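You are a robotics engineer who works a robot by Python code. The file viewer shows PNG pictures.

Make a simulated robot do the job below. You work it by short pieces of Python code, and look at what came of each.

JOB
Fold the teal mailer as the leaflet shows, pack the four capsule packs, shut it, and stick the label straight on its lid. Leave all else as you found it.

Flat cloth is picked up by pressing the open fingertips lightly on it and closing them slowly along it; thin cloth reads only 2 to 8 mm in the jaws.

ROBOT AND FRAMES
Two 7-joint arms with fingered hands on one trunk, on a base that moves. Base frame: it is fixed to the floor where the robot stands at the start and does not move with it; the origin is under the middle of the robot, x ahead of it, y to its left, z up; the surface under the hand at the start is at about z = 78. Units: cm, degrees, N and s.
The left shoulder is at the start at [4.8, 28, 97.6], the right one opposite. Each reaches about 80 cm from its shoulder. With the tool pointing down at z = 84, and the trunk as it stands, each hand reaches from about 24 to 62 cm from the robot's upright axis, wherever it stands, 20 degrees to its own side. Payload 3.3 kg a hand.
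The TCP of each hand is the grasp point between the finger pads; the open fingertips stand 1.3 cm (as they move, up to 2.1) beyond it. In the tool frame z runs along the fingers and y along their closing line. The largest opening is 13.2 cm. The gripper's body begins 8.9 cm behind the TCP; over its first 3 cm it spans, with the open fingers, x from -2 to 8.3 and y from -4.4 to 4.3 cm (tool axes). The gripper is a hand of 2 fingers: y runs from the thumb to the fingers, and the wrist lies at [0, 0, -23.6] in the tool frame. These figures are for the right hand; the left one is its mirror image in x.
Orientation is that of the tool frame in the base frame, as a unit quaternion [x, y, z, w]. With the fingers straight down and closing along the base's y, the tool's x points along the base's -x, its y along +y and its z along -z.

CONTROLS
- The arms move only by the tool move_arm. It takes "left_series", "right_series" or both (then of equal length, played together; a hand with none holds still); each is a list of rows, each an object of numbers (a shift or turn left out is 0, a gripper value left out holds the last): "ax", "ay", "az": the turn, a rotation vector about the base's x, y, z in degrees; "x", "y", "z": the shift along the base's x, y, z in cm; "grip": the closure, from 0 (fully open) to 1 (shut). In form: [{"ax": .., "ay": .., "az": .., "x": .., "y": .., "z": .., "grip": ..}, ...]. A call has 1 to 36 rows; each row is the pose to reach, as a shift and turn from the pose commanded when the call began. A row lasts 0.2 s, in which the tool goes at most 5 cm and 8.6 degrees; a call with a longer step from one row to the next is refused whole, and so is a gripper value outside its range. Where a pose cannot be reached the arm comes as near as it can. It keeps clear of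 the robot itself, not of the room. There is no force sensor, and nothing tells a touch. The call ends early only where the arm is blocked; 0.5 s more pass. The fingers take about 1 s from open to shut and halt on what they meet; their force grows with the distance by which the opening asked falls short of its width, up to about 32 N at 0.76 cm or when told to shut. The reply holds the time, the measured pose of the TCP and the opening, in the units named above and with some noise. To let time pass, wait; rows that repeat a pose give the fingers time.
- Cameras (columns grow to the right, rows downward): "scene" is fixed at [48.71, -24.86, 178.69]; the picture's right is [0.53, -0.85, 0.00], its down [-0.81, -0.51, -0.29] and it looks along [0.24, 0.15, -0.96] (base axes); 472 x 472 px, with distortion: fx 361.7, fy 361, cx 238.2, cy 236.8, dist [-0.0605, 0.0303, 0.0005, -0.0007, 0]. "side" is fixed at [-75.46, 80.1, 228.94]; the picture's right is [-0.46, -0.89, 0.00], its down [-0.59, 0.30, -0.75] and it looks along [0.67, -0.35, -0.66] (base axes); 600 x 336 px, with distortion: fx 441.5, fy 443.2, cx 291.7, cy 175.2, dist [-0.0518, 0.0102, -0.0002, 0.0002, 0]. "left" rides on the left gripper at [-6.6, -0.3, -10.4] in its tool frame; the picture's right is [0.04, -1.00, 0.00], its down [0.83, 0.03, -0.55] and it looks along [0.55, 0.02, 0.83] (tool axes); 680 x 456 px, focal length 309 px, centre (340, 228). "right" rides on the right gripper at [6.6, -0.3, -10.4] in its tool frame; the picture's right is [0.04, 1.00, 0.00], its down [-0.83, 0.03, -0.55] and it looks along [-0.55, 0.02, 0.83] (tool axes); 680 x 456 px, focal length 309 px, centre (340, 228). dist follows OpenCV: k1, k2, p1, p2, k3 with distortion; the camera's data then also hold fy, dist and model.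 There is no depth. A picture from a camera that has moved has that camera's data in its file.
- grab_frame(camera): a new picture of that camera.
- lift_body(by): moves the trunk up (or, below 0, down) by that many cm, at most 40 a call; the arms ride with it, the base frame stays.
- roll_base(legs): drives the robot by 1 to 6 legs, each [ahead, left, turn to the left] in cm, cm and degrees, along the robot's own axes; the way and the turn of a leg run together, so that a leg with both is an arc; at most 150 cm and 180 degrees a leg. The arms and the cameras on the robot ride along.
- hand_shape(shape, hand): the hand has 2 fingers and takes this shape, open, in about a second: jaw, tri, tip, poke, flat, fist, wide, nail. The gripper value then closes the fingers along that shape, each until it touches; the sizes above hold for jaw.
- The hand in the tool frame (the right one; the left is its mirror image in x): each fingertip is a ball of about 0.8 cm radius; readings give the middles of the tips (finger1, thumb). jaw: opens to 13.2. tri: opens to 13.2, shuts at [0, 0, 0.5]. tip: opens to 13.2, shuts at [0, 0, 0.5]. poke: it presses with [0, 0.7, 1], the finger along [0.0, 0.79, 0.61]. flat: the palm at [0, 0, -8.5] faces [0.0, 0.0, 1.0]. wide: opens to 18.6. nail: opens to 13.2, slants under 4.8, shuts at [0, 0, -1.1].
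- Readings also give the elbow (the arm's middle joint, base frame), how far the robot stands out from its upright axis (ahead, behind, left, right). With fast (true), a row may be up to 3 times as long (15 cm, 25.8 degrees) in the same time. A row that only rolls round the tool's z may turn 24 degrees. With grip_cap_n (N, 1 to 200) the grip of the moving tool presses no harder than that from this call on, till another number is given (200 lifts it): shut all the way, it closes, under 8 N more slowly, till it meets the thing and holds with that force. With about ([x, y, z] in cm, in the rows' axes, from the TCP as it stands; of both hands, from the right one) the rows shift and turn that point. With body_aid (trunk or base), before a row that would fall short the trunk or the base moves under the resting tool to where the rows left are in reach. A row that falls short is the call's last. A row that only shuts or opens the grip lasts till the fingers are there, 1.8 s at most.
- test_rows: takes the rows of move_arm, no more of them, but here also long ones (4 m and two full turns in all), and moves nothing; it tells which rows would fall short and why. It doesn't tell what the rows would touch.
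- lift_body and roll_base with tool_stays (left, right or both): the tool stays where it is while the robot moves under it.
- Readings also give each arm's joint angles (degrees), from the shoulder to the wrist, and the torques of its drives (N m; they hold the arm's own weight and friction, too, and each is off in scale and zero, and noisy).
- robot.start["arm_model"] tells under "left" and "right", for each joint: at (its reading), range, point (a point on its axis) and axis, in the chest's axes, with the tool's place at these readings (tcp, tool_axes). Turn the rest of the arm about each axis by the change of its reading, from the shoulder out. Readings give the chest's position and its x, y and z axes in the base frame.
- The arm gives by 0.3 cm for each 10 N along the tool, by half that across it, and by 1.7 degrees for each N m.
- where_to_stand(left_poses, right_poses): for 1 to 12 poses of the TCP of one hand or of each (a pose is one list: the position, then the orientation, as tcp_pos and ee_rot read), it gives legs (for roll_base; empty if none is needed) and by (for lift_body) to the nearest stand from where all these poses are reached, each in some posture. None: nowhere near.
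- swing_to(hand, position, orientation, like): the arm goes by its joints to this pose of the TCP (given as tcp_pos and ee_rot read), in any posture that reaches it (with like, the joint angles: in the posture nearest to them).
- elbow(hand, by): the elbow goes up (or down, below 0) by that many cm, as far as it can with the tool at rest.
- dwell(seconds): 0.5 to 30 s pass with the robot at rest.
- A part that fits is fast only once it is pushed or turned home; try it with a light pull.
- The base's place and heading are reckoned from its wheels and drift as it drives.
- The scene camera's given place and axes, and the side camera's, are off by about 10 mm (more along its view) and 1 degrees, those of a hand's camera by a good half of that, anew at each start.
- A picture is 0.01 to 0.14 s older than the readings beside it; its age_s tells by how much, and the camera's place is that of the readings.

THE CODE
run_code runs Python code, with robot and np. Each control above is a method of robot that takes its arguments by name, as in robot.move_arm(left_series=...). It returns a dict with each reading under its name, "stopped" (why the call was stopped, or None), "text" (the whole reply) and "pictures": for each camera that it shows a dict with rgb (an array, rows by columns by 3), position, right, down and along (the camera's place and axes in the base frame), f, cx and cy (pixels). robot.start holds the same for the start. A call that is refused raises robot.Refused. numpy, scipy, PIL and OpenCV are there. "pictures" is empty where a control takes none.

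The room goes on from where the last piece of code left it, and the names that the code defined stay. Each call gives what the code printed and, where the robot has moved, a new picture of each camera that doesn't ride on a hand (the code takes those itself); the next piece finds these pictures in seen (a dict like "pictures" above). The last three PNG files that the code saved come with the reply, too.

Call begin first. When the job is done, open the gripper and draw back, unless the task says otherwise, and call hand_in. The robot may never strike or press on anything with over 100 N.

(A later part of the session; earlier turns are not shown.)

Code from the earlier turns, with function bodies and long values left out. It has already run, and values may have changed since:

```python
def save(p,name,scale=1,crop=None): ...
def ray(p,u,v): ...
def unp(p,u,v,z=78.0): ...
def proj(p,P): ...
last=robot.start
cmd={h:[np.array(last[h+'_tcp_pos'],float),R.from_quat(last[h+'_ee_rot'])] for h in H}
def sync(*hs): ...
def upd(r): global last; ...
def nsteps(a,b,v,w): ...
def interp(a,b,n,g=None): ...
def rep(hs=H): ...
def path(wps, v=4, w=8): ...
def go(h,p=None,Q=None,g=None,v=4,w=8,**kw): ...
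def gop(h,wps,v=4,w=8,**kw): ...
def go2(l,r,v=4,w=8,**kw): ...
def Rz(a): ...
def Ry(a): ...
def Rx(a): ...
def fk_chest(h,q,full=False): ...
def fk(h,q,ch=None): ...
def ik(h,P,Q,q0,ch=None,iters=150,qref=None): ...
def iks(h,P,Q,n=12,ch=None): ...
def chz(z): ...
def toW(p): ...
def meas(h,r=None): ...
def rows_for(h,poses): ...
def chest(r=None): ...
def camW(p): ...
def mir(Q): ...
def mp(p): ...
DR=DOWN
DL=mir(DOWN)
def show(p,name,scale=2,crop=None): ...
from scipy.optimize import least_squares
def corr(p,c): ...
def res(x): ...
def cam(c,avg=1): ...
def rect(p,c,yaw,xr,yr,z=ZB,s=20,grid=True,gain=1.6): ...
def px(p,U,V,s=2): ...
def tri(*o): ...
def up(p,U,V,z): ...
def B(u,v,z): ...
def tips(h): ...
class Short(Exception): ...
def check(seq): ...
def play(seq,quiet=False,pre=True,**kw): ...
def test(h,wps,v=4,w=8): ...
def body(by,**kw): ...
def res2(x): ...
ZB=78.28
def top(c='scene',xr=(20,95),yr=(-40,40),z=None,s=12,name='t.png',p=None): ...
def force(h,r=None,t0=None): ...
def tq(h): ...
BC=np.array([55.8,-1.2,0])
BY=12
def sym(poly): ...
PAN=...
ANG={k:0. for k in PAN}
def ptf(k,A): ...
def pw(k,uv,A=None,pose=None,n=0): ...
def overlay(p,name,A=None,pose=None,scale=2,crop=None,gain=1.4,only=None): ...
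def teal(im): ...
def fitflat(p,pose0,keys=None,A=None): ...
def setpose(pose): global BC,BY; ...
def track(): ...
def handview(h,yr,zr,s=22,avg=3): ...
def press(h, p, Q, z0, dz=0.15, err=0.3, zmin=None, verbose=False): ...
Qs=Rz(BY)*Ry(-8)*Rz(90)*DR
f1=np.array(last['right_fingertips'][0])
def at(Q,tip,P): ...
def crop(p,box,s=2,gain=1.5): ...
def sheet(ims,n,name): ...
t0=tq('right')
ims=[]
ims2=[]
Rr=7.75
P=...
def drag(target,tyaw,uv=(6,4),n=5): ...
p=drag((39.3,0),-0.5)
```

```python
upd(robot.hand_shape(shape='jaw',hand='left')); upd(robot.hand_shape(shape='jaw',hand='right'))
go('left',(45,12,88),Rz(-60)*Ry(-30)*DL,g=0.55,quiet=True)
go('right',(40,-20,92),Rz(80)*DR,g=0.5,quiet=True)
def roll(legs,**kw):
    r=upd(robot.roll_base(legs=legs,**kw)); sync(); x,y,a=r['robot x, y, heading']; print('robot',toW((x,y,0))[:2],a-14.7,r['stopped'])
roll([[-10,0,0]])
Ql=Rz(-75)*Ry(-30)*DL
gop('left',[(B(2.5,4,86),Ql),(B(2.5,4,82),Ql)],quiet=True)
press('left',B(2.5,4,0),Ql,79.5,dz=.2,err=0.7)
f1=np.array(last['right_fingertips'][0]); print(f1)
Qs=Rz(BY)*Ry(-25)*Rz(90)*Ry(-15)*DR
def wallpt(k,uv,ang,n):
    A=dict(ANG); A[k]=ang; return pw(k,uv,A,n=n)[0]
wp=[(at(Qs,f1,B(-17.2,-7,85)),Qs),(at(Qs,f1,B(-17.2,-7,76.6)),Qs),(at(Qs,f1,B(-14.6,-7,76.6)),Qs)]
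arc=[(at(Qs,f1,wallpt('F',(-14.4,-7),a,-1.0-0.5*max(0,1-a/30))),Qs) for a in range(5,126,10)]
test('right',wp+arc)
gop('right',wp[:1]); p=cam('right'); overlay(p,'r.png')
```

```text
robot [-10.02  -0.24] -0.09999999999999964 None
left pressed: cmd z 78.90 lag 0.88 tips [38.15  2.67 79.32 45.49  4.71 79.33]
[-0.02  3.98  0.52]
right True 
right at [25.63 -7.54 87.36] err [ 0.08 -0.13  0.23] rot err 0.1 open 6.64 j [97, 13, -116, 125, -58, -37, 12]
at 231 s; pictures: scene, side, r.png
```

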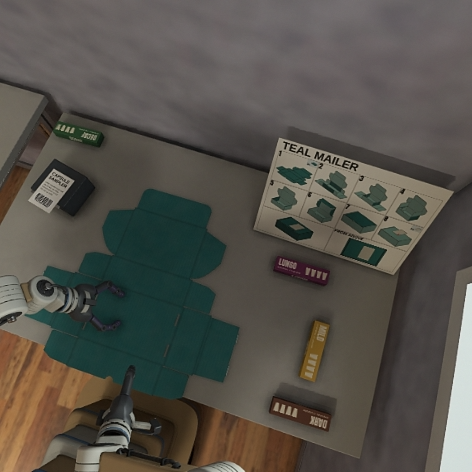

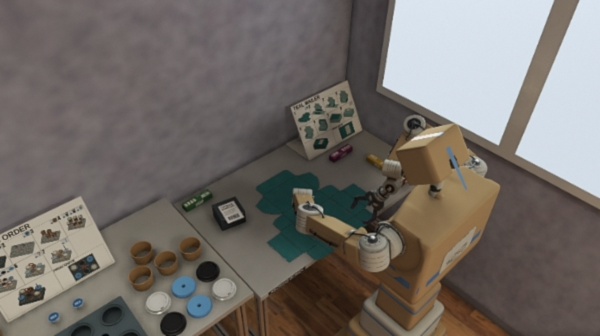

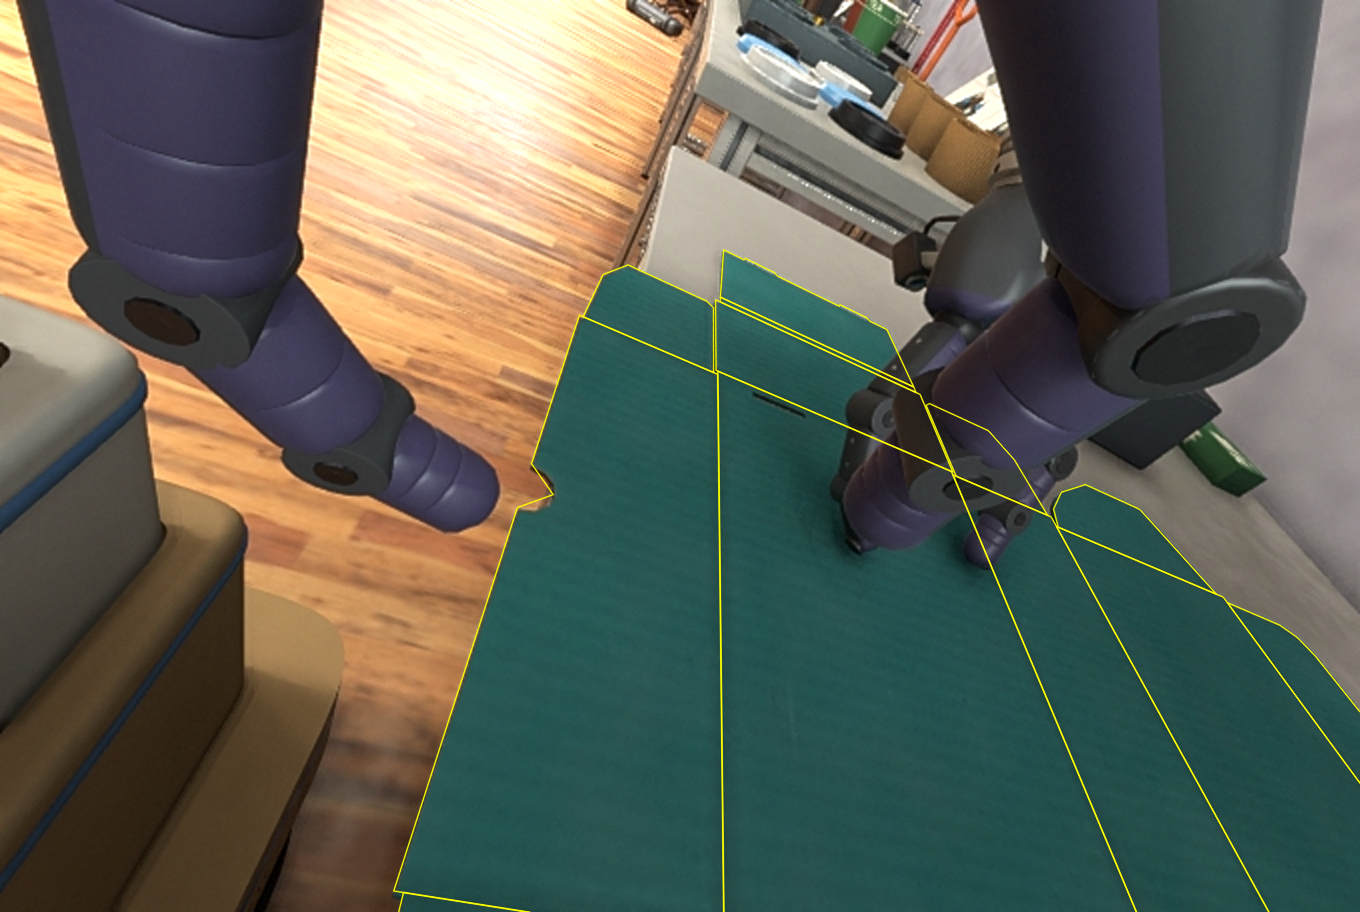

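```python
gop('right',wp[1:2],v=2); a=crop(cam('right'),(0,0,680,456),1)
gop('right',wp[2:],v=.6); b=crop(cam('right'),(0,0,680,456),1)
gop('right',arc[:2],v=.6); c=crop(cam('right'),(0,0,680,456),1)
gop('right',arc[2:5],v=.6); p=cam('right'); d=crop(p,(0,0,680,456),1)
sheet([a,b,c,d],2,'a.png'); overlay(p,'r.png',A=dict(ANG,F=45))
```

```text
right at [25.48 -7.43 78.79] err [-0.07 -0.02  0.06] rot err 0.1 open 6.64 j [82, 14, -122, 113, -43, -46, -8]
right at [28.1  -7.54 78.64] err [-0.05 -0.15 -0.09] rot err 0.2 open 6.64 j [83, 15, -122, 108, -40, -41, -13]
right at [28.28 -7.51 80.58] err [ 0.03 -0.13 -0.21] rot err 0.2 open 6.8 j [86, 15, -121, 111, -43, -40, -9]
right at [29.49 -7.66 84.09] err [-0.05 -0.29 -0.11] rot err 0.3 open 6.8 j [91, 16, -118, 113, -49, -36, -5]
at 237 s; pictures: scene, side, a.png, r.png
```

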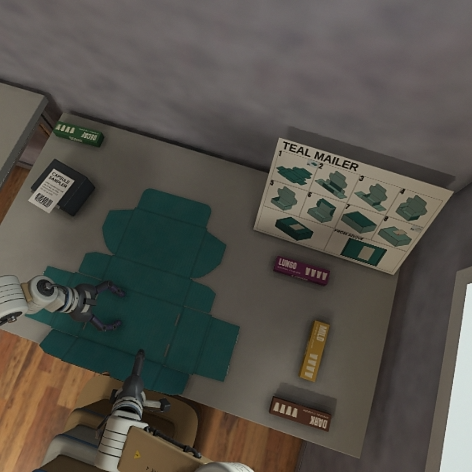

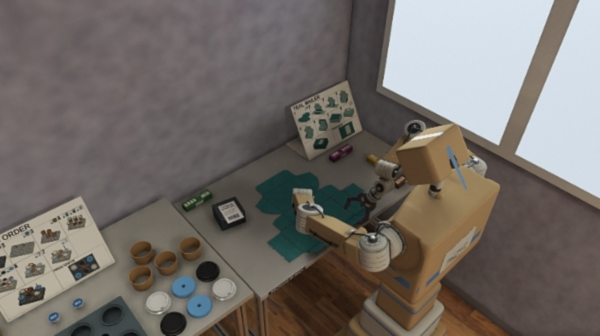

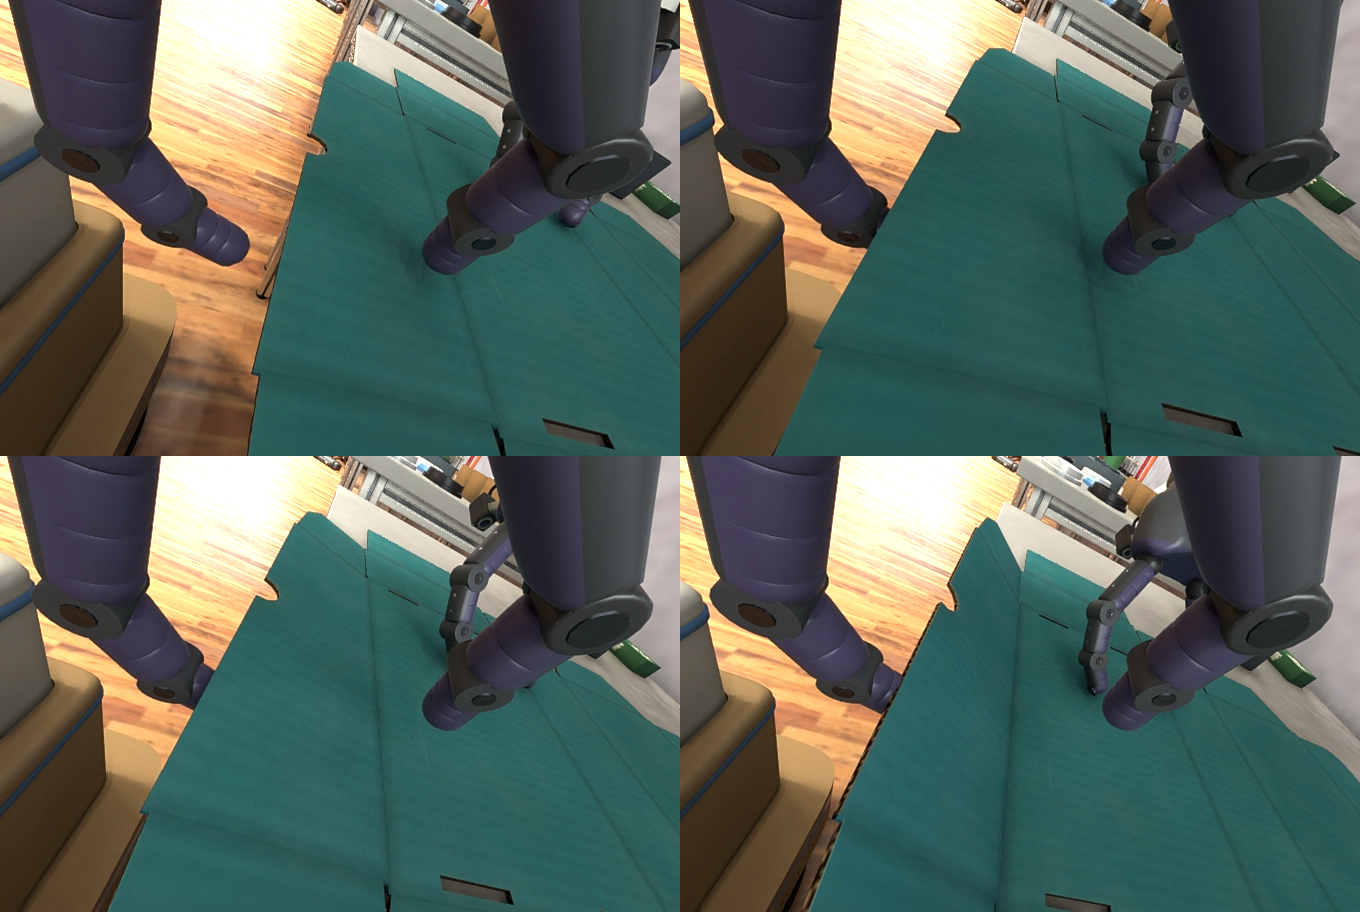

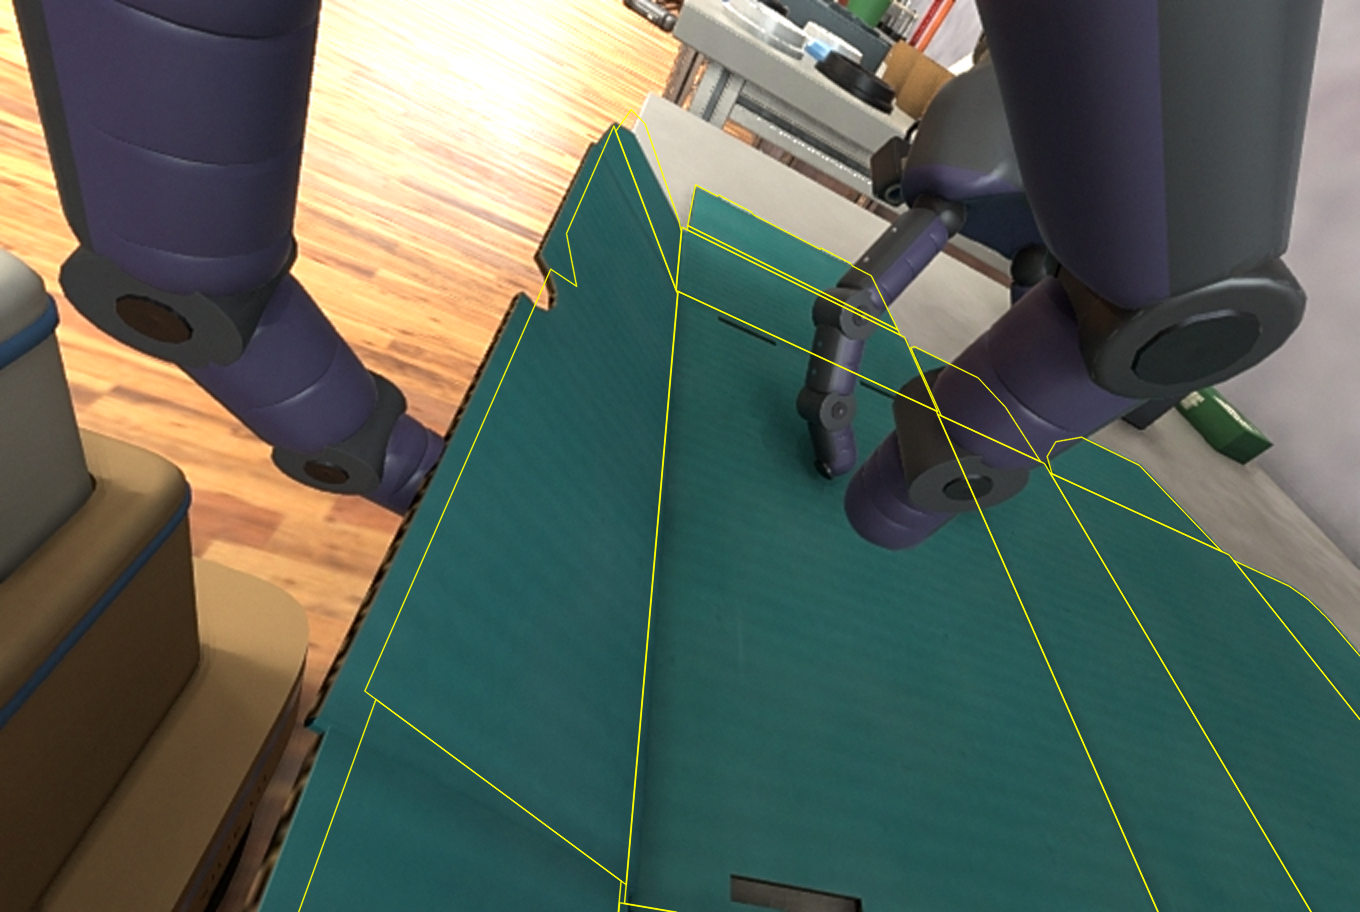

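```python
def fitpts(obs,free,apply=True):
    # obs: (picture,panel,(u,v),U,V[,scale])
    def unpack(x):
        A=dict(ANG); pose=[BC[0],BC[1],BY]
        for k,v in zip(free,x):
            if k in('x','y','a'): pose['xya'.index(k)]=v
            else: A[k]=v
        return A,pose
    def rs(x):
        A,pose=unpack(x)
        return np.concatenate([proj(o[0],pw(o[1],o[2],A,pose))[0]-np.array(px(o[0],o[3],o[4],*(o[5:6]))) for o in obs])
    x0=[[BC[0],BC[1],BY]['xya'.index(k)] if k in('x','y','a') else ANG[k] for k in free]
    s=least_squares(rs,x0,loss='soft_l1',f_scale=2); print(dict(zip(free,np.round(s.x,2).tolist())),'res',np.round(s.fun,1))
    if apply:
        A,pose=unpack(s.x); ANG.update(A); setpose(pose)
def arcF(a): return (at(Qs,f1,wallpt('F',(-14.4,-7),a,-1.0)),Qs)
gop('right',[arcF(a) for a in range(55,106,10)],v=.7); p1=cam('right')
overlay(p1,'a.png',A=dict(ANG,F=100),only=('base','F','eFL','eFR'))
gop('right',[arcF(a) for a in range(95,44,-10)],v=1); p2=cam('right')
overlay(p2,'b.png',A=dict(ANG,F=70),only=('base','F','eFL','eFR'))
```

```text
right at [35.44 -7.43 86.79] err [-0.13 -0.09 -0.06] rot err 0.2 open 6.54 j [94, 16, -115, 102, -46, -24, -14]
right at [29.54 -7.5  84.18] err [-0.   -0.12 -0.02] rot err 0.1 open 6.6 j [90, 16, -117, 112, -48, -36, -6]
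at 243 s; pictures: scene, side, a.png, b.png
```

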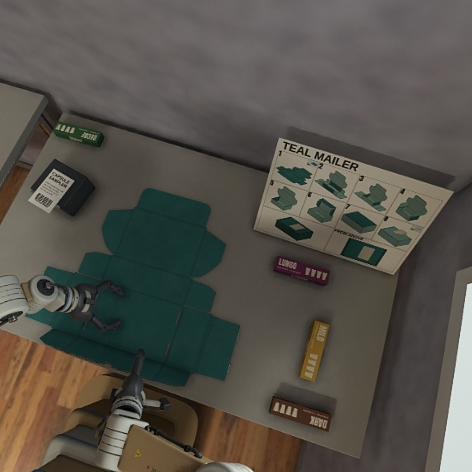

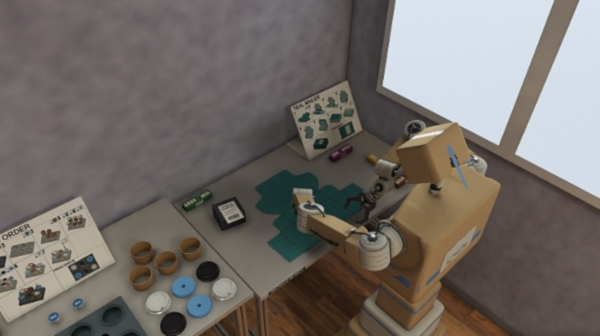

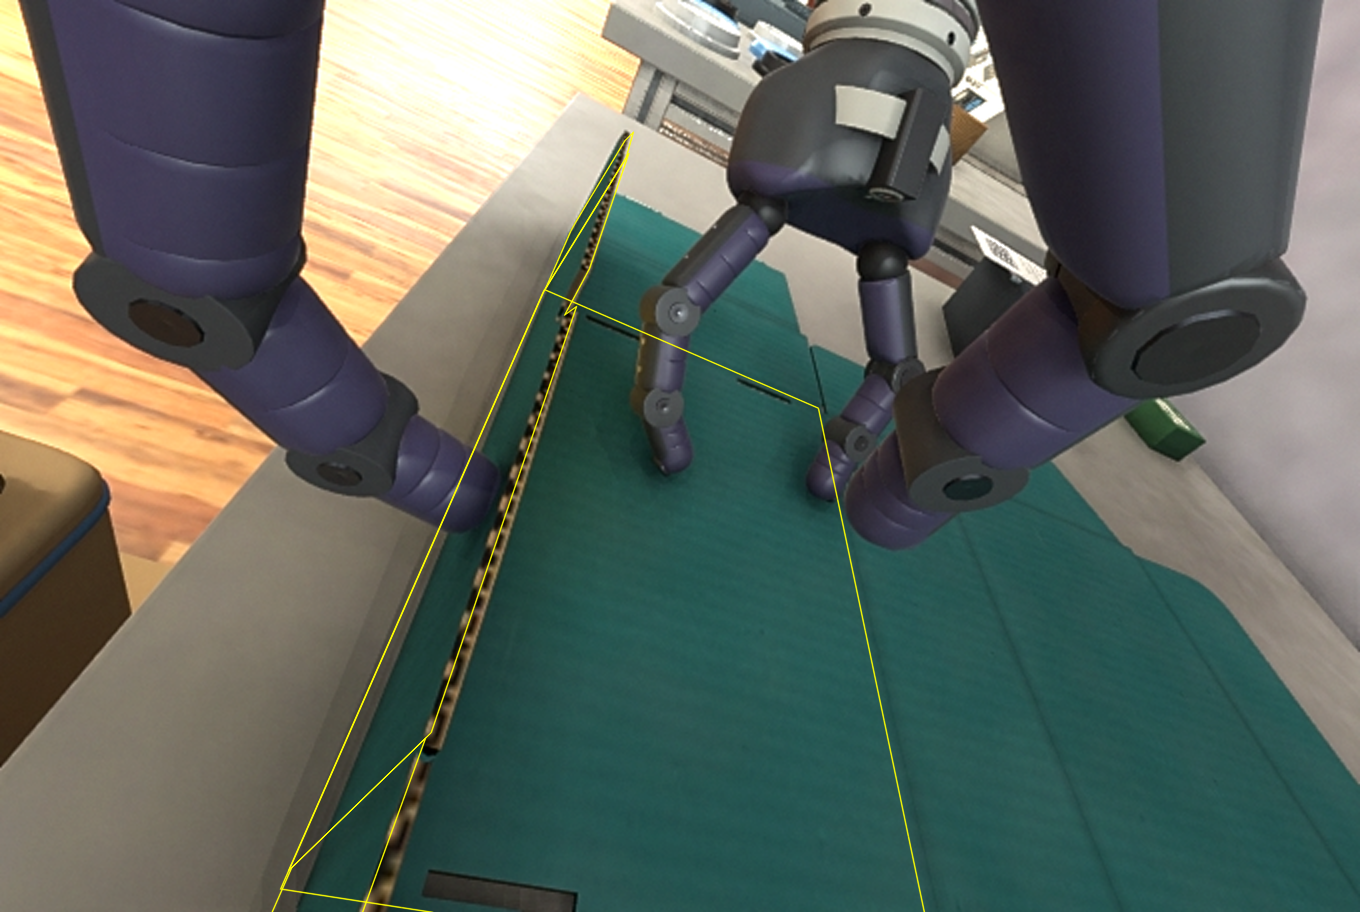

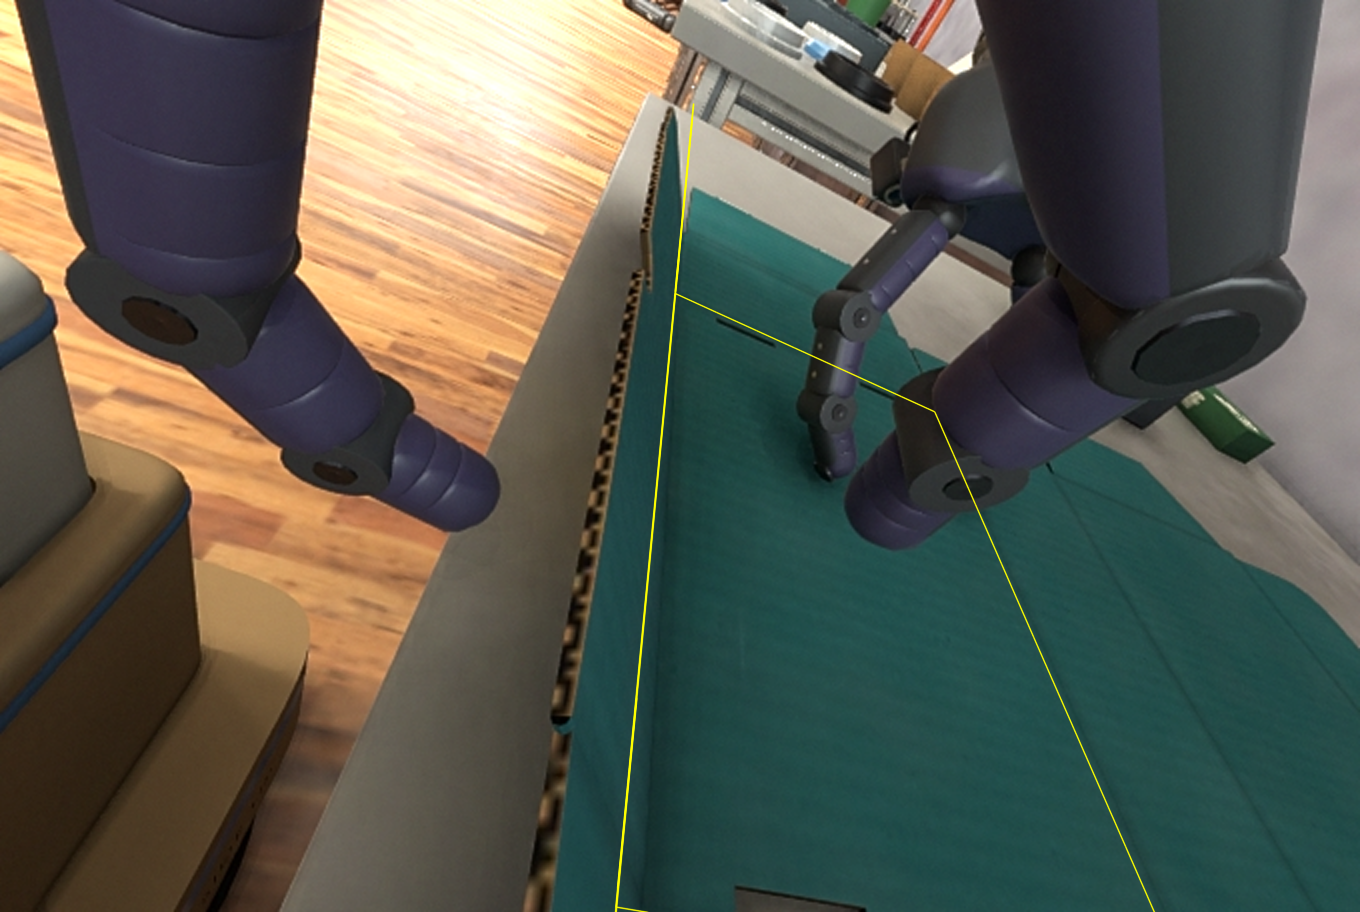

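```python
ANG['F']=100
fitpts([(p1,'base',(-4.2,11.67),612,327),(p1,'base',(4.2,11.67),765,391),(p1,'base',(-5.85,-11.45),428,871),(p1,'base',(-2.55,-11.45),577,893),(p1,'F',(-15.65,-12),431,750)],['x','y','a','F'])
ANG['F']=60
fitpts([(p2,'base',(-4.2,11.67),745,332),(p2,'base',(4.2,11.67),878,390),(p2,'base',(-5.85,-11.45),736,887),(p2,'base',(-2.55,-11.45),866,908),(p2,'F',(-15.65,-12),561,720),(p2,'F',(-15.65,-1.1),638,272)],['x','y','a','F'])
print(tips('left'))
```

```text
{'x': 39.57, 'y': -0.23, 'a': 1.51, 'F': 96.72} res [-1.  -0.8  1.7  0.4  0.3 -0.2 -0.3 -0.3 -0.1  0.4]
{'x': 39.59, 'y': -0.2, 'a': 1.56, 'F': 60.5} res [ 0.7 -0.2 -2.4 -1.8  0.3  0.4 -0.2  0.4 -0.3 -0.5  0.9  1.9]
[[38.35  2.59 79.41]
 [45.62  4.56 79.4 ]]
at 243 s; pictures: none, as the robot has not moved
```

```python
KN={('jaw',0):[[(-6.1,-4.9),(-7.4,-1.6),(-7.45,.45)],[(6,-5),(7.2,-1.6),(7.35,.5)]],
('jaw',.6):[[(-5.8,-4.7),(-4.3,-1.5),(-3.5,.5)],[(5.4,-4.6),(4.7,-1.15),(3.28,.53)]],
('jaw',1):[[(-4.1,-4.1),(-1.8,-1.4),(-.6,.45)],[(3.75,-4),(2.3,-.85),(.65,.47)]],
'poke':[[(-3.1,-4.05),(-1.7,-.7),(.15,.55)],[(5.65,-4.7),(2.9,-2.5),(1.0,-3.1)]],
'flat':[[(-.6,-4.7),(1.1,-1.6),(2.26,.24)],[(3.65,-4.05),(3.55,-.55),(3.13,1.59)]],
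'nail':[[(-6.35,-5),(-5.3,-1.7),(-2.9,-1.2)],[(6.2,-5.1),(4.9,-1.8),(2.7,-1.2)]],
'wide':[[(-7,-5.8),(-9.8,-3.4),(-10.2,-1.5)],[(6.9,-5.8),(9.1,-3.1),(10.15,-1.25)]]}
def handpts(h,shape,g=0):
    if shape=='jaw':
        a,b,t=(0,.6,g/.6) if g<=.6 else (.6,1,(g-.6)/.4)
        K=np.array(KN['jaw',a])*(1-t)+np.array(KN['jaw',b])*t
    else: K=np.array(KN[shape])
    out=[];nm=[]
    for f,(k,b,n) in enumerate(zip(K,(-3,3),('th','f1'))):
        ch=[np.array([b,-9.]),*k]
        for i in range(3):
            for t in np.linspace(0,1,5)[1:]:
                p=ch[i]*(1-t)+ch[i+1]*t; out.append((0,p[0],p[1],.85 if i==2 else 1.05)); nm.append(n+('prox','mid','dist')[i]+('TIP' if i==2 and t>.7 else ''))
    for y in(-2.4,0,2.4):
        for z in(-11,-13): out.append((0,y,z,2.3)); nm.append('palm')
    for z in(-16,-19): out.append((0,0,z,3.2)); nm.append('wrist')
    out.append((0,0,-23.6,5)); nm.append('wrist2')
    for x,z in((6.9,-10.8),(7.3,-12.3),(5.5,-14.5),(3.5,-15.5)): out.append((x,-.3,z,1.5 if x>6 else .8)); nm.append('cam')
    out=np.array(out)
    if h=='left': out[:,0]*=-1
    return out,nm
from matplotlib.path import Path as MP
def pandist(k,X,A=None):
    A=ANG if A is None else A
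    Rk,tk=ptf(k,A); L=(Rz(-BY).apply(X-[BC[0],BC[1],ZB-.1])-tk)@Rk
    poly=np.array(PAN[k][3],float); a=poly; b=np.roll(poly,-1,0); d=b-a
    t=np.clip(((L[:,None,:2]-a)*d).sum(2)/(d*d).sum(1),0,1); e=np.linalg.norm(L[:,None,:2]-(a+t[...,None]*d),axis=2).min(1)
    e[MP(poly).contains_points(L[:,:2])]=0
    return np.hypot(e,L[:,2])-.13
def clear(h,P,Q,shape,g=0,A=None,lim=0.6,skip=()):
    S,nm=handpts(h,shape,g); X=Q.apply(S[:,:3])+P; out={}
    for k in list(PAN)+['table']:
        if k in skip: continue
        d=(np.where(X[:,0]>25.5,X[:,2]-78,9) if k=='table' else pandist(k,X,A))-S[:,3]
        for i in np.where(d<lim)[0]:
            key=k+':'+nm[i]; out[key]=round(float(min(out.get(key,9),d[i])),1)
    return out
def handhand(l,r):
    Sl,nl=handpts('left',*l[2:]); Sr,nr=handpts('right',*r[2:])
    D=np.linalg.norm((l[1].apply(Sl[:,:3])+l[0])[:,None]-(r[1].apply(Sr[:,:3])+r[0]),axis=2)-Sl[:,3,None]-Sr[:,3]
    i,j=np.unravel_index(D.argmin(),D.shape); return round(float(D[i,j]),1),nl[i],nr[j]
for a in (120,130,135): print(a,clear('left',*meas('left'),'jaw',.55,dict(ANG,F=a),lim=1),clear('right',*arcF(a),'jaw',.5,dict(ANG,F=a)),handhand((*meas('left'),'jaw',.55),(*arcF(a),'jaw',.5)))
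```

```text
Traceback (most recent call last):
  File "code41", line 28, in <module>
    from matplotlib.path import Path as MP
ModuleNotFoundError: No module named 'matplotlib'
at 243 s; pictures: none, as the robot has not moved
```

```python
def inside(poly,q):
    a=poly; b=np.roll(poly,-1,0); x=q[:,None,0]; y=q[:,None,1]
    c=((a[:,1]>y)!=(b[:,1]>y))&(x<(b[:,0]-a[:,0])*(y-a[:,1])/(b[:,1]-a[:,1]+1e-12)+a[:,0])
    return c.sum(1)%2==1
def pandist(k,X,A=None):
    A=ANG if A is None else A
    Rk,tk=ptf(k,A); L=(Rz(-BY).apply(X-[BC[0],BC[1],ZB-.1])-tk)@Rk
    poly=np.array(PAN[k][3],float); a=poly; b=np.roll(poly,-1,0); d=b-a
    t=np.clip(((L[:,None,:2]-a)*d).sum(2)/(d*d).sum(1),0,1); e=np.linalg.norm(L[:,None,:2]-(a+t[...,None]*d),axis=2).min(1)
    e[inside(poly,L[:,:2])]=0
    return np.hypot(e,L[:,2])-.13
def clear(h,P,Q,shape,g=0,A=None,lim=0.6,skip=()):
    S,nm=handpts(h,shape,g); X=Q.apply(S[:,:3])+P; out={}
    for k in list(PAN)+['table']:
        if k in skip: continue
        d=(np.where(X[:,0]>25.5,X[:,2]-78,9) if k=='table' else pandist(k,X,A))-S[:,3]
        for i in np.where(d<lim)[0]:
            key=k+':'+nm[i]; out[key]=round(float(min(out.get(key,9),d[i])),1)
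    return out
def handhand(l,r):
    Sl,nl=handpts('left',*l[2:]); Sr,nr=handpts('right',*r[2:])
    D=np.linalg.norm((l[1].apply(Sl[:,:3])+l[0])[:,None]-(r[1].apply(Sr[:,:3])+r[0]),axis=2)-Sl[:,3,None]-Sr[:,3]
    i,j=np.unravel_index(D.argmin(),D.shape); return round(float(D[i,j]),1),nl[i],nr[j]
for a in (120,130,135): print(a,clear('left',*meas('left'),'jaw',.55,dict(ANG,F=a),lim=1),clear('right',*arcF(a),'jaw',.5,dict(ANG,F=a)),handhand((*meas('left'),'jaw',.55),(*arcF(a),'jaw',.5)))
```

```text
120 {'base:thdistTIP': 0.2, 'base:f1dist': 1.0, 'base:f1distTIP': 0.2, 'F:f1prox': -0.1, 'F:f1mid': 0.5, 'table:thdistTIP': 0.5, 'table:f1distTIP': 0.6} {'F:f1distTIP': -0.0} (9.5, 'f1mid', 'f1distTIP')
130 {'base:thdistTIP': 0.2, 'base:f1dist': 1.0, 'base:f1distTIP': 0.2, 'F:f1prox': -1.0, 'F:f1mid': -0.7, 'table:thdistTIP': 0.5, 'table:f1distTIP': 0.6} {'F:f1distTIP': 0.0} (9.1, 'f1mid', 'f1distTIP')
135 {'base:thdistTIP': 0.2, 'base:f1dist': 1.0, 'base:f1distTIP': 0.2, 'F:f1prox': -0.3, 'F:f1mid': -1.0, 'table:thdistTIP': 0.5, 'table:f1distTIP': 0.6} {'F:f1distTIP': 0.0} (8.9, 'f1mid', 'f1distTIP')
at 243 s; pictures: none, as the robot has not moved
```

```python
def rehold(h,uv,Q,g=None,z0=79.5,err=0.8,up_=2.0):
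    go(h,cmd[h][0]+[0,0,up_],v=2,quiet=True); go(h,B(*uv,cmd[h][0][2]),Q,g,quiet=True)
    return press(h,B(*uv,0),Q,z0,dz=.25,err=err)
Ql=Rz(-68)*Ry(-30)*DL
print(clear('left',B(4.4,3.5,79.7),Ql,'jaw',.55,dict(ANG,F=130),lim=1))
rehold('left',(4.4,3.5),Ql)
gop('right',[arcF(a) for a in list(range(60,126,10))+[129]],v=.7); p1=cam('right')
overlay(p1,'a.png',A=dict(ANG,F=124),only=('base','F','eFL','eFR'))
gop('right',[arcF(a) for a in range(120,64,-10)],v=1); p2=cam('right')
overlay(p2,'b.png',A=dict(ANG,F=88),only=('base','F','eFL','eFR'))
```

```text
{'base:thdistTIP': 0.1, 'base:f1dist': 0.8, 'base:f1distTIP': 0.1, 'F:f1prox': 0.3, 'F:f1mid': 0.9, 'K:thdist': 1.0, 'K:thdistTIP': 0.1, 'table:thdistTIP': 0.4, 'table:f1distTIP': 0.4}
left pressed: cmd z 78.75 lag 1.07 tips [40.38  1.83 79.38 47.57  4.67 79.34]
right at [38.53 -7.57 85.85] err [-0.06 -0.11 -0.14] rot err 0.4 open 6.65 j [93, 15, -116, 92, -44, -18, -20]
right at [32.34 -7.51 86.08] err [0.22 0.12 0.  ] rot err 0.2 open 6.6 j [94, 16, -116, 109, -48, -29, -8]
at 255 s; pictures: scene, side, a.png, b.png
```

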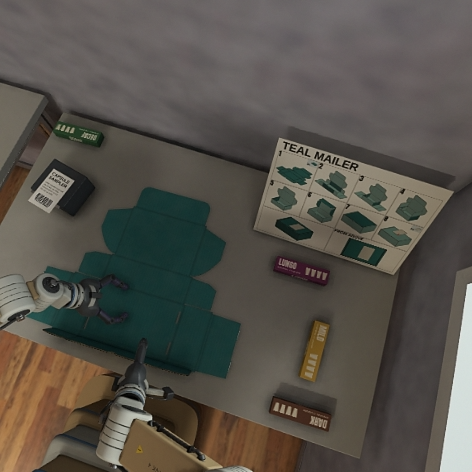

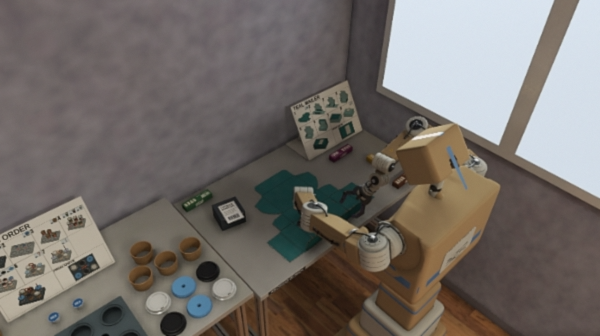

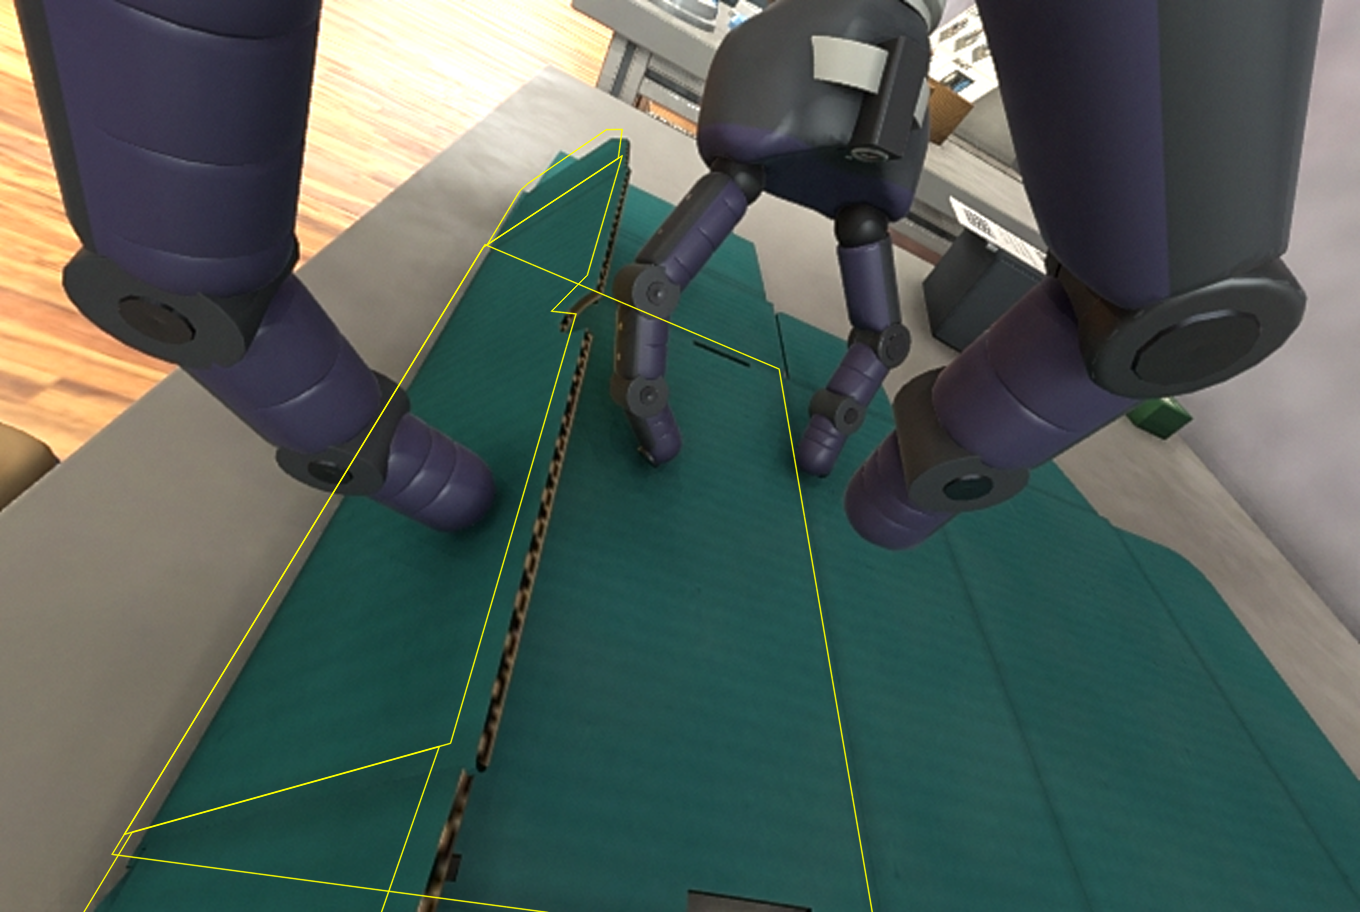

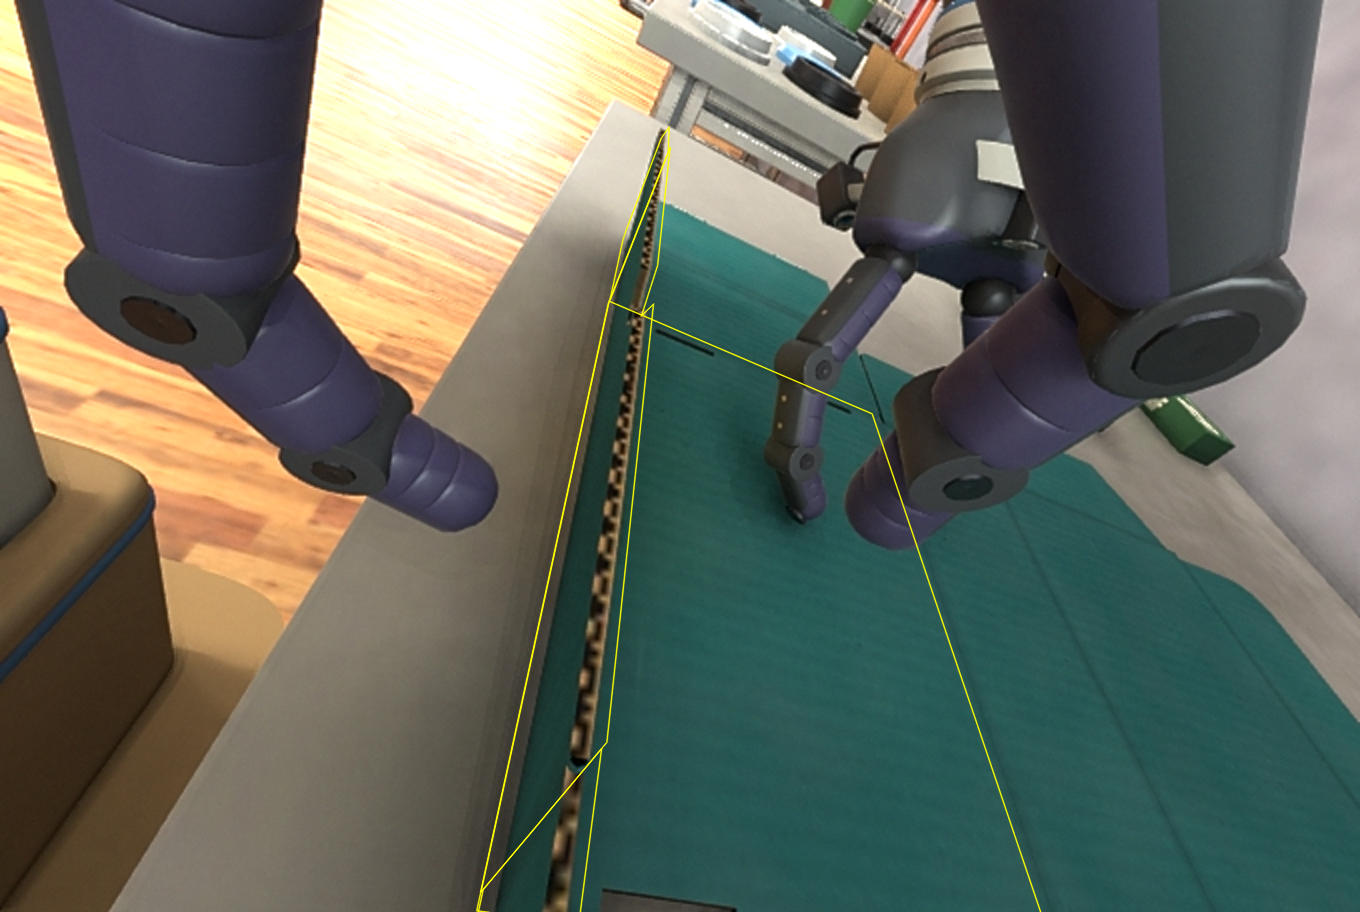

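```python
ANG['F']=122
fitpts([(p1,'base',(4.2,11.67),722,353),(p1,'base',(2.55,-11.45),689,891),(p1,'base',(5.85,-11.45),811,908),(p1,'F',(-15.65,-12),483,767),(p1,'F',(-15.65,-1.1),588,334)],['x','y','a','F'])
ANG['F']=82
fitpts([(p2,'base',(-4.2,11.67),686,341),(p2,'base',(-5.85,-11.45),603,890),(p2,'base',(-2.55,-11.45),736,908),(p2,'F',(-15.65,-12),579,760),(p2,'F',(-15.65,-1.1),637,316)],['x','y','a','F'])
upd(robot.dwell(seconds=5))
overlay(cam('right'),'b.png',only=('base','F','eFL','eFR'),scale=1.5)
```

```text
{'x': 39.81, 'y': -0.33, 'a': 1.76, 'F': 126.18} res [ 0.6  0.4  1.2  0.1 -0.3 -0.6 -0.4 -0.3 -1.   2.5]
{'x': 40.04, 'y': -0.38, 'a': 1.86, 'F': 81.97} res [ 1.1 -0.6  0.1 -0.2 -0.7 -0.7  0.1  0.2 -0.9  5.3]
at 260 s; pictures: scene, side, b.png
```

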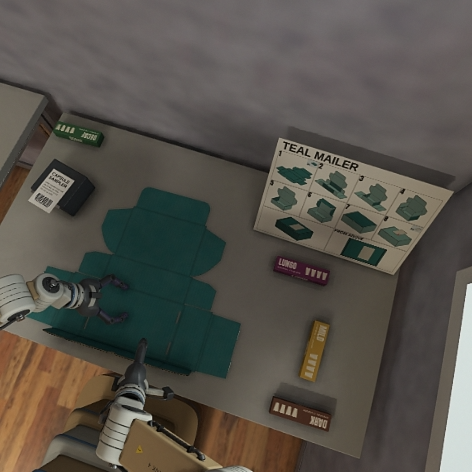

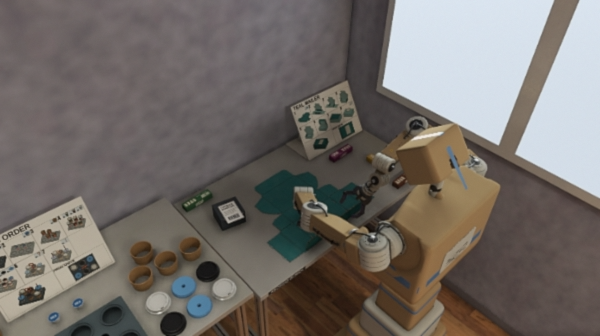

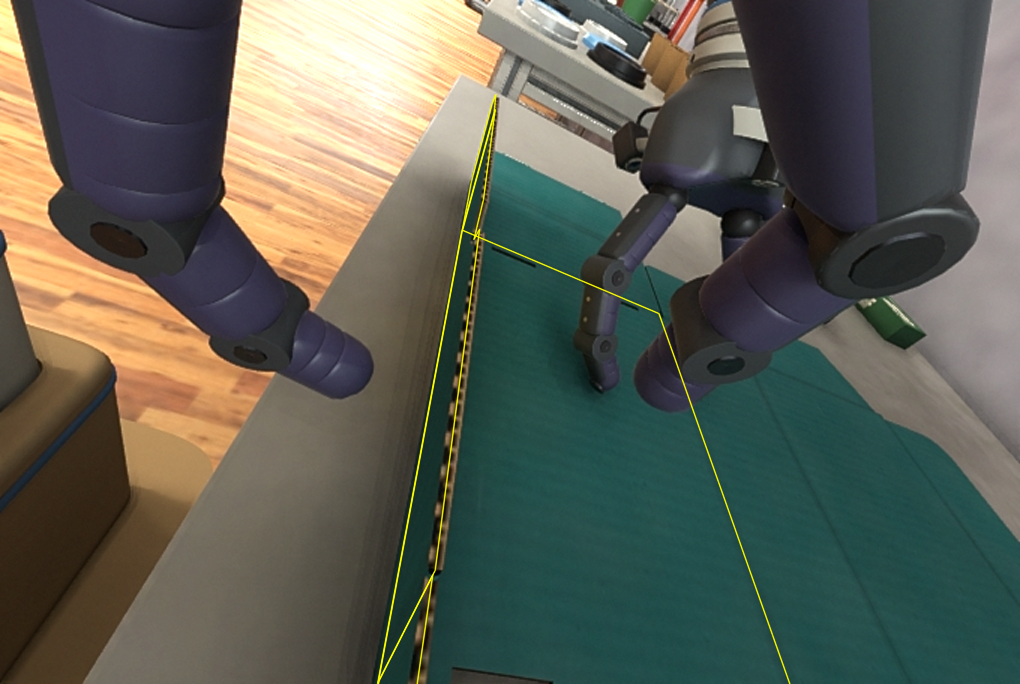

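```python
Ql=Rz(-68)*Ry(-30)*DL
print(clear('left',B(5.3,3.5,79.7),Ql,'jaw',.55,dict(ANG,F=135),lim=1))
rehold('left',(5.3,3.5),Ql)
gop('right',[arcF(a) for a in list(range(80,131,10))+[136]],v=.7); upd(robot.dwell(seconds=1)); p1=cam('right')
overlay(p1,'a.png',A=dict(ANG,F=134),only=('base','F','eFL','eFR'),scale=1.5)
gop('right',[arcF(a) for a in range(130,69,-10)],v=1); p2=cam('right')
overlay(p2,'b.png',A=dict(ANG,F=89),only=('base','F','eFL','eFR'))
```

```text
{'base:thdistTIP': 0.6, 'base:f1dist': 0.8, 'base:f1distTIP': 0.1, 'F:f1prox': 0.6, 'K:thdist': 1.0, 'K:thdistTIP': 0.1, 'table:thdistTIP': 0.4, 'table:f1distTIP': 0.4}
left pressed: cmd z 78.75 lag 0.96 tips [41.82  1.78 79.28 48.87  4.59 79.27]
right at [39.61 -7.71 85.49] err [-0.14 -0.08 -0.06] rot err 0.6 open 6.88 j [93, 14, -116, 89, -43, -17, -22]
right at [32.55 -7.87 85.99] err [-0.06 -0.01 -0.09] rot err 0.1 open 6.63 j [94, 17, -116, 108, -48, -29, -10]
at 271 s; pictures: scene, side, a.png, b.png
```

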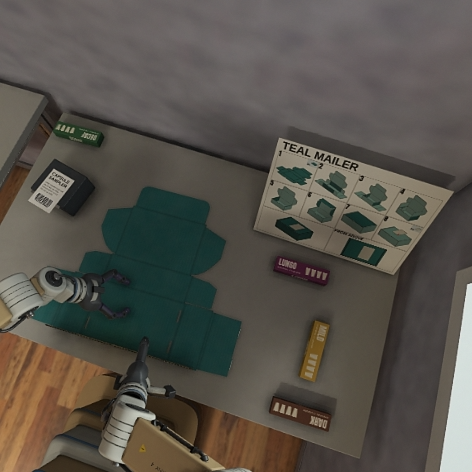

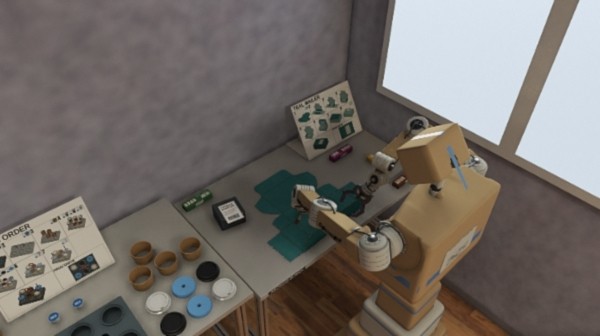

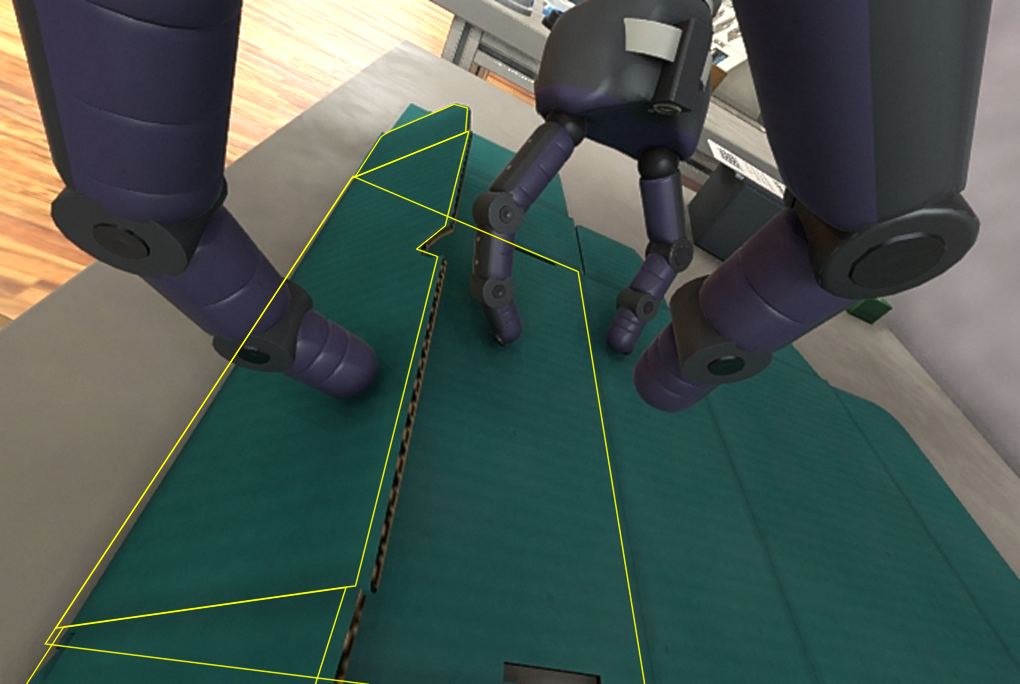

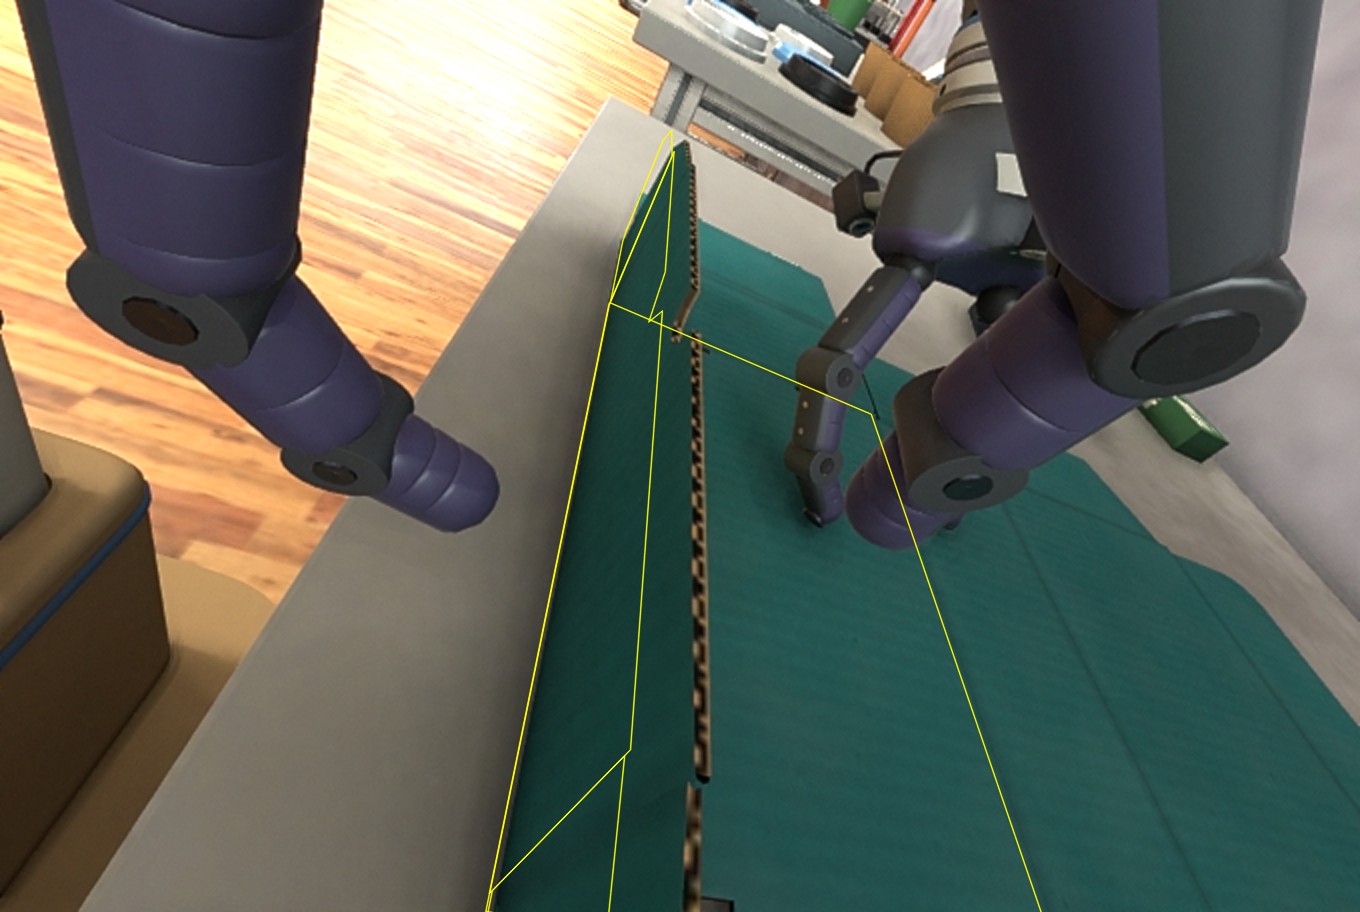

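```python
ANG['F']=96
go('right',cmd['right'][0]+[0,-1,8],quiet=True)
go('left',cmd['left'][0]+[0,4,12],quiet=True)
go2([((34,20,98),Rz(-80)*Ry(-15)*DL,0.3)],[((30,-22,98),Rz(80)*Ry(-15)*DR)])
roll([[10.5,0,0]])
pl=cam('left'); pr=cam('right'); ps=track()
overlay(pl,'l.png'); overlay(pr,'r.png')
```

```text
left at [33.77 19.8  98.05] err [-0.23 -0.2   0.05] rot err 0.3 open 9.08 j [107, 34, -102, 95, -71, 18, -16]
right at [ 30.01 -22.03  97.82] err [ 0.01 -0.03 -0.18] rot err 0.4 open 6.63 j [114, 41, -111, 108, -64, 18, -10]
robot [ 0.37 -0.32] 0.3000000000000007 None
blank [40.05 -0.41  2.11] 0.48
at 277 s; pictures: scene, side, l.png, r.png
```

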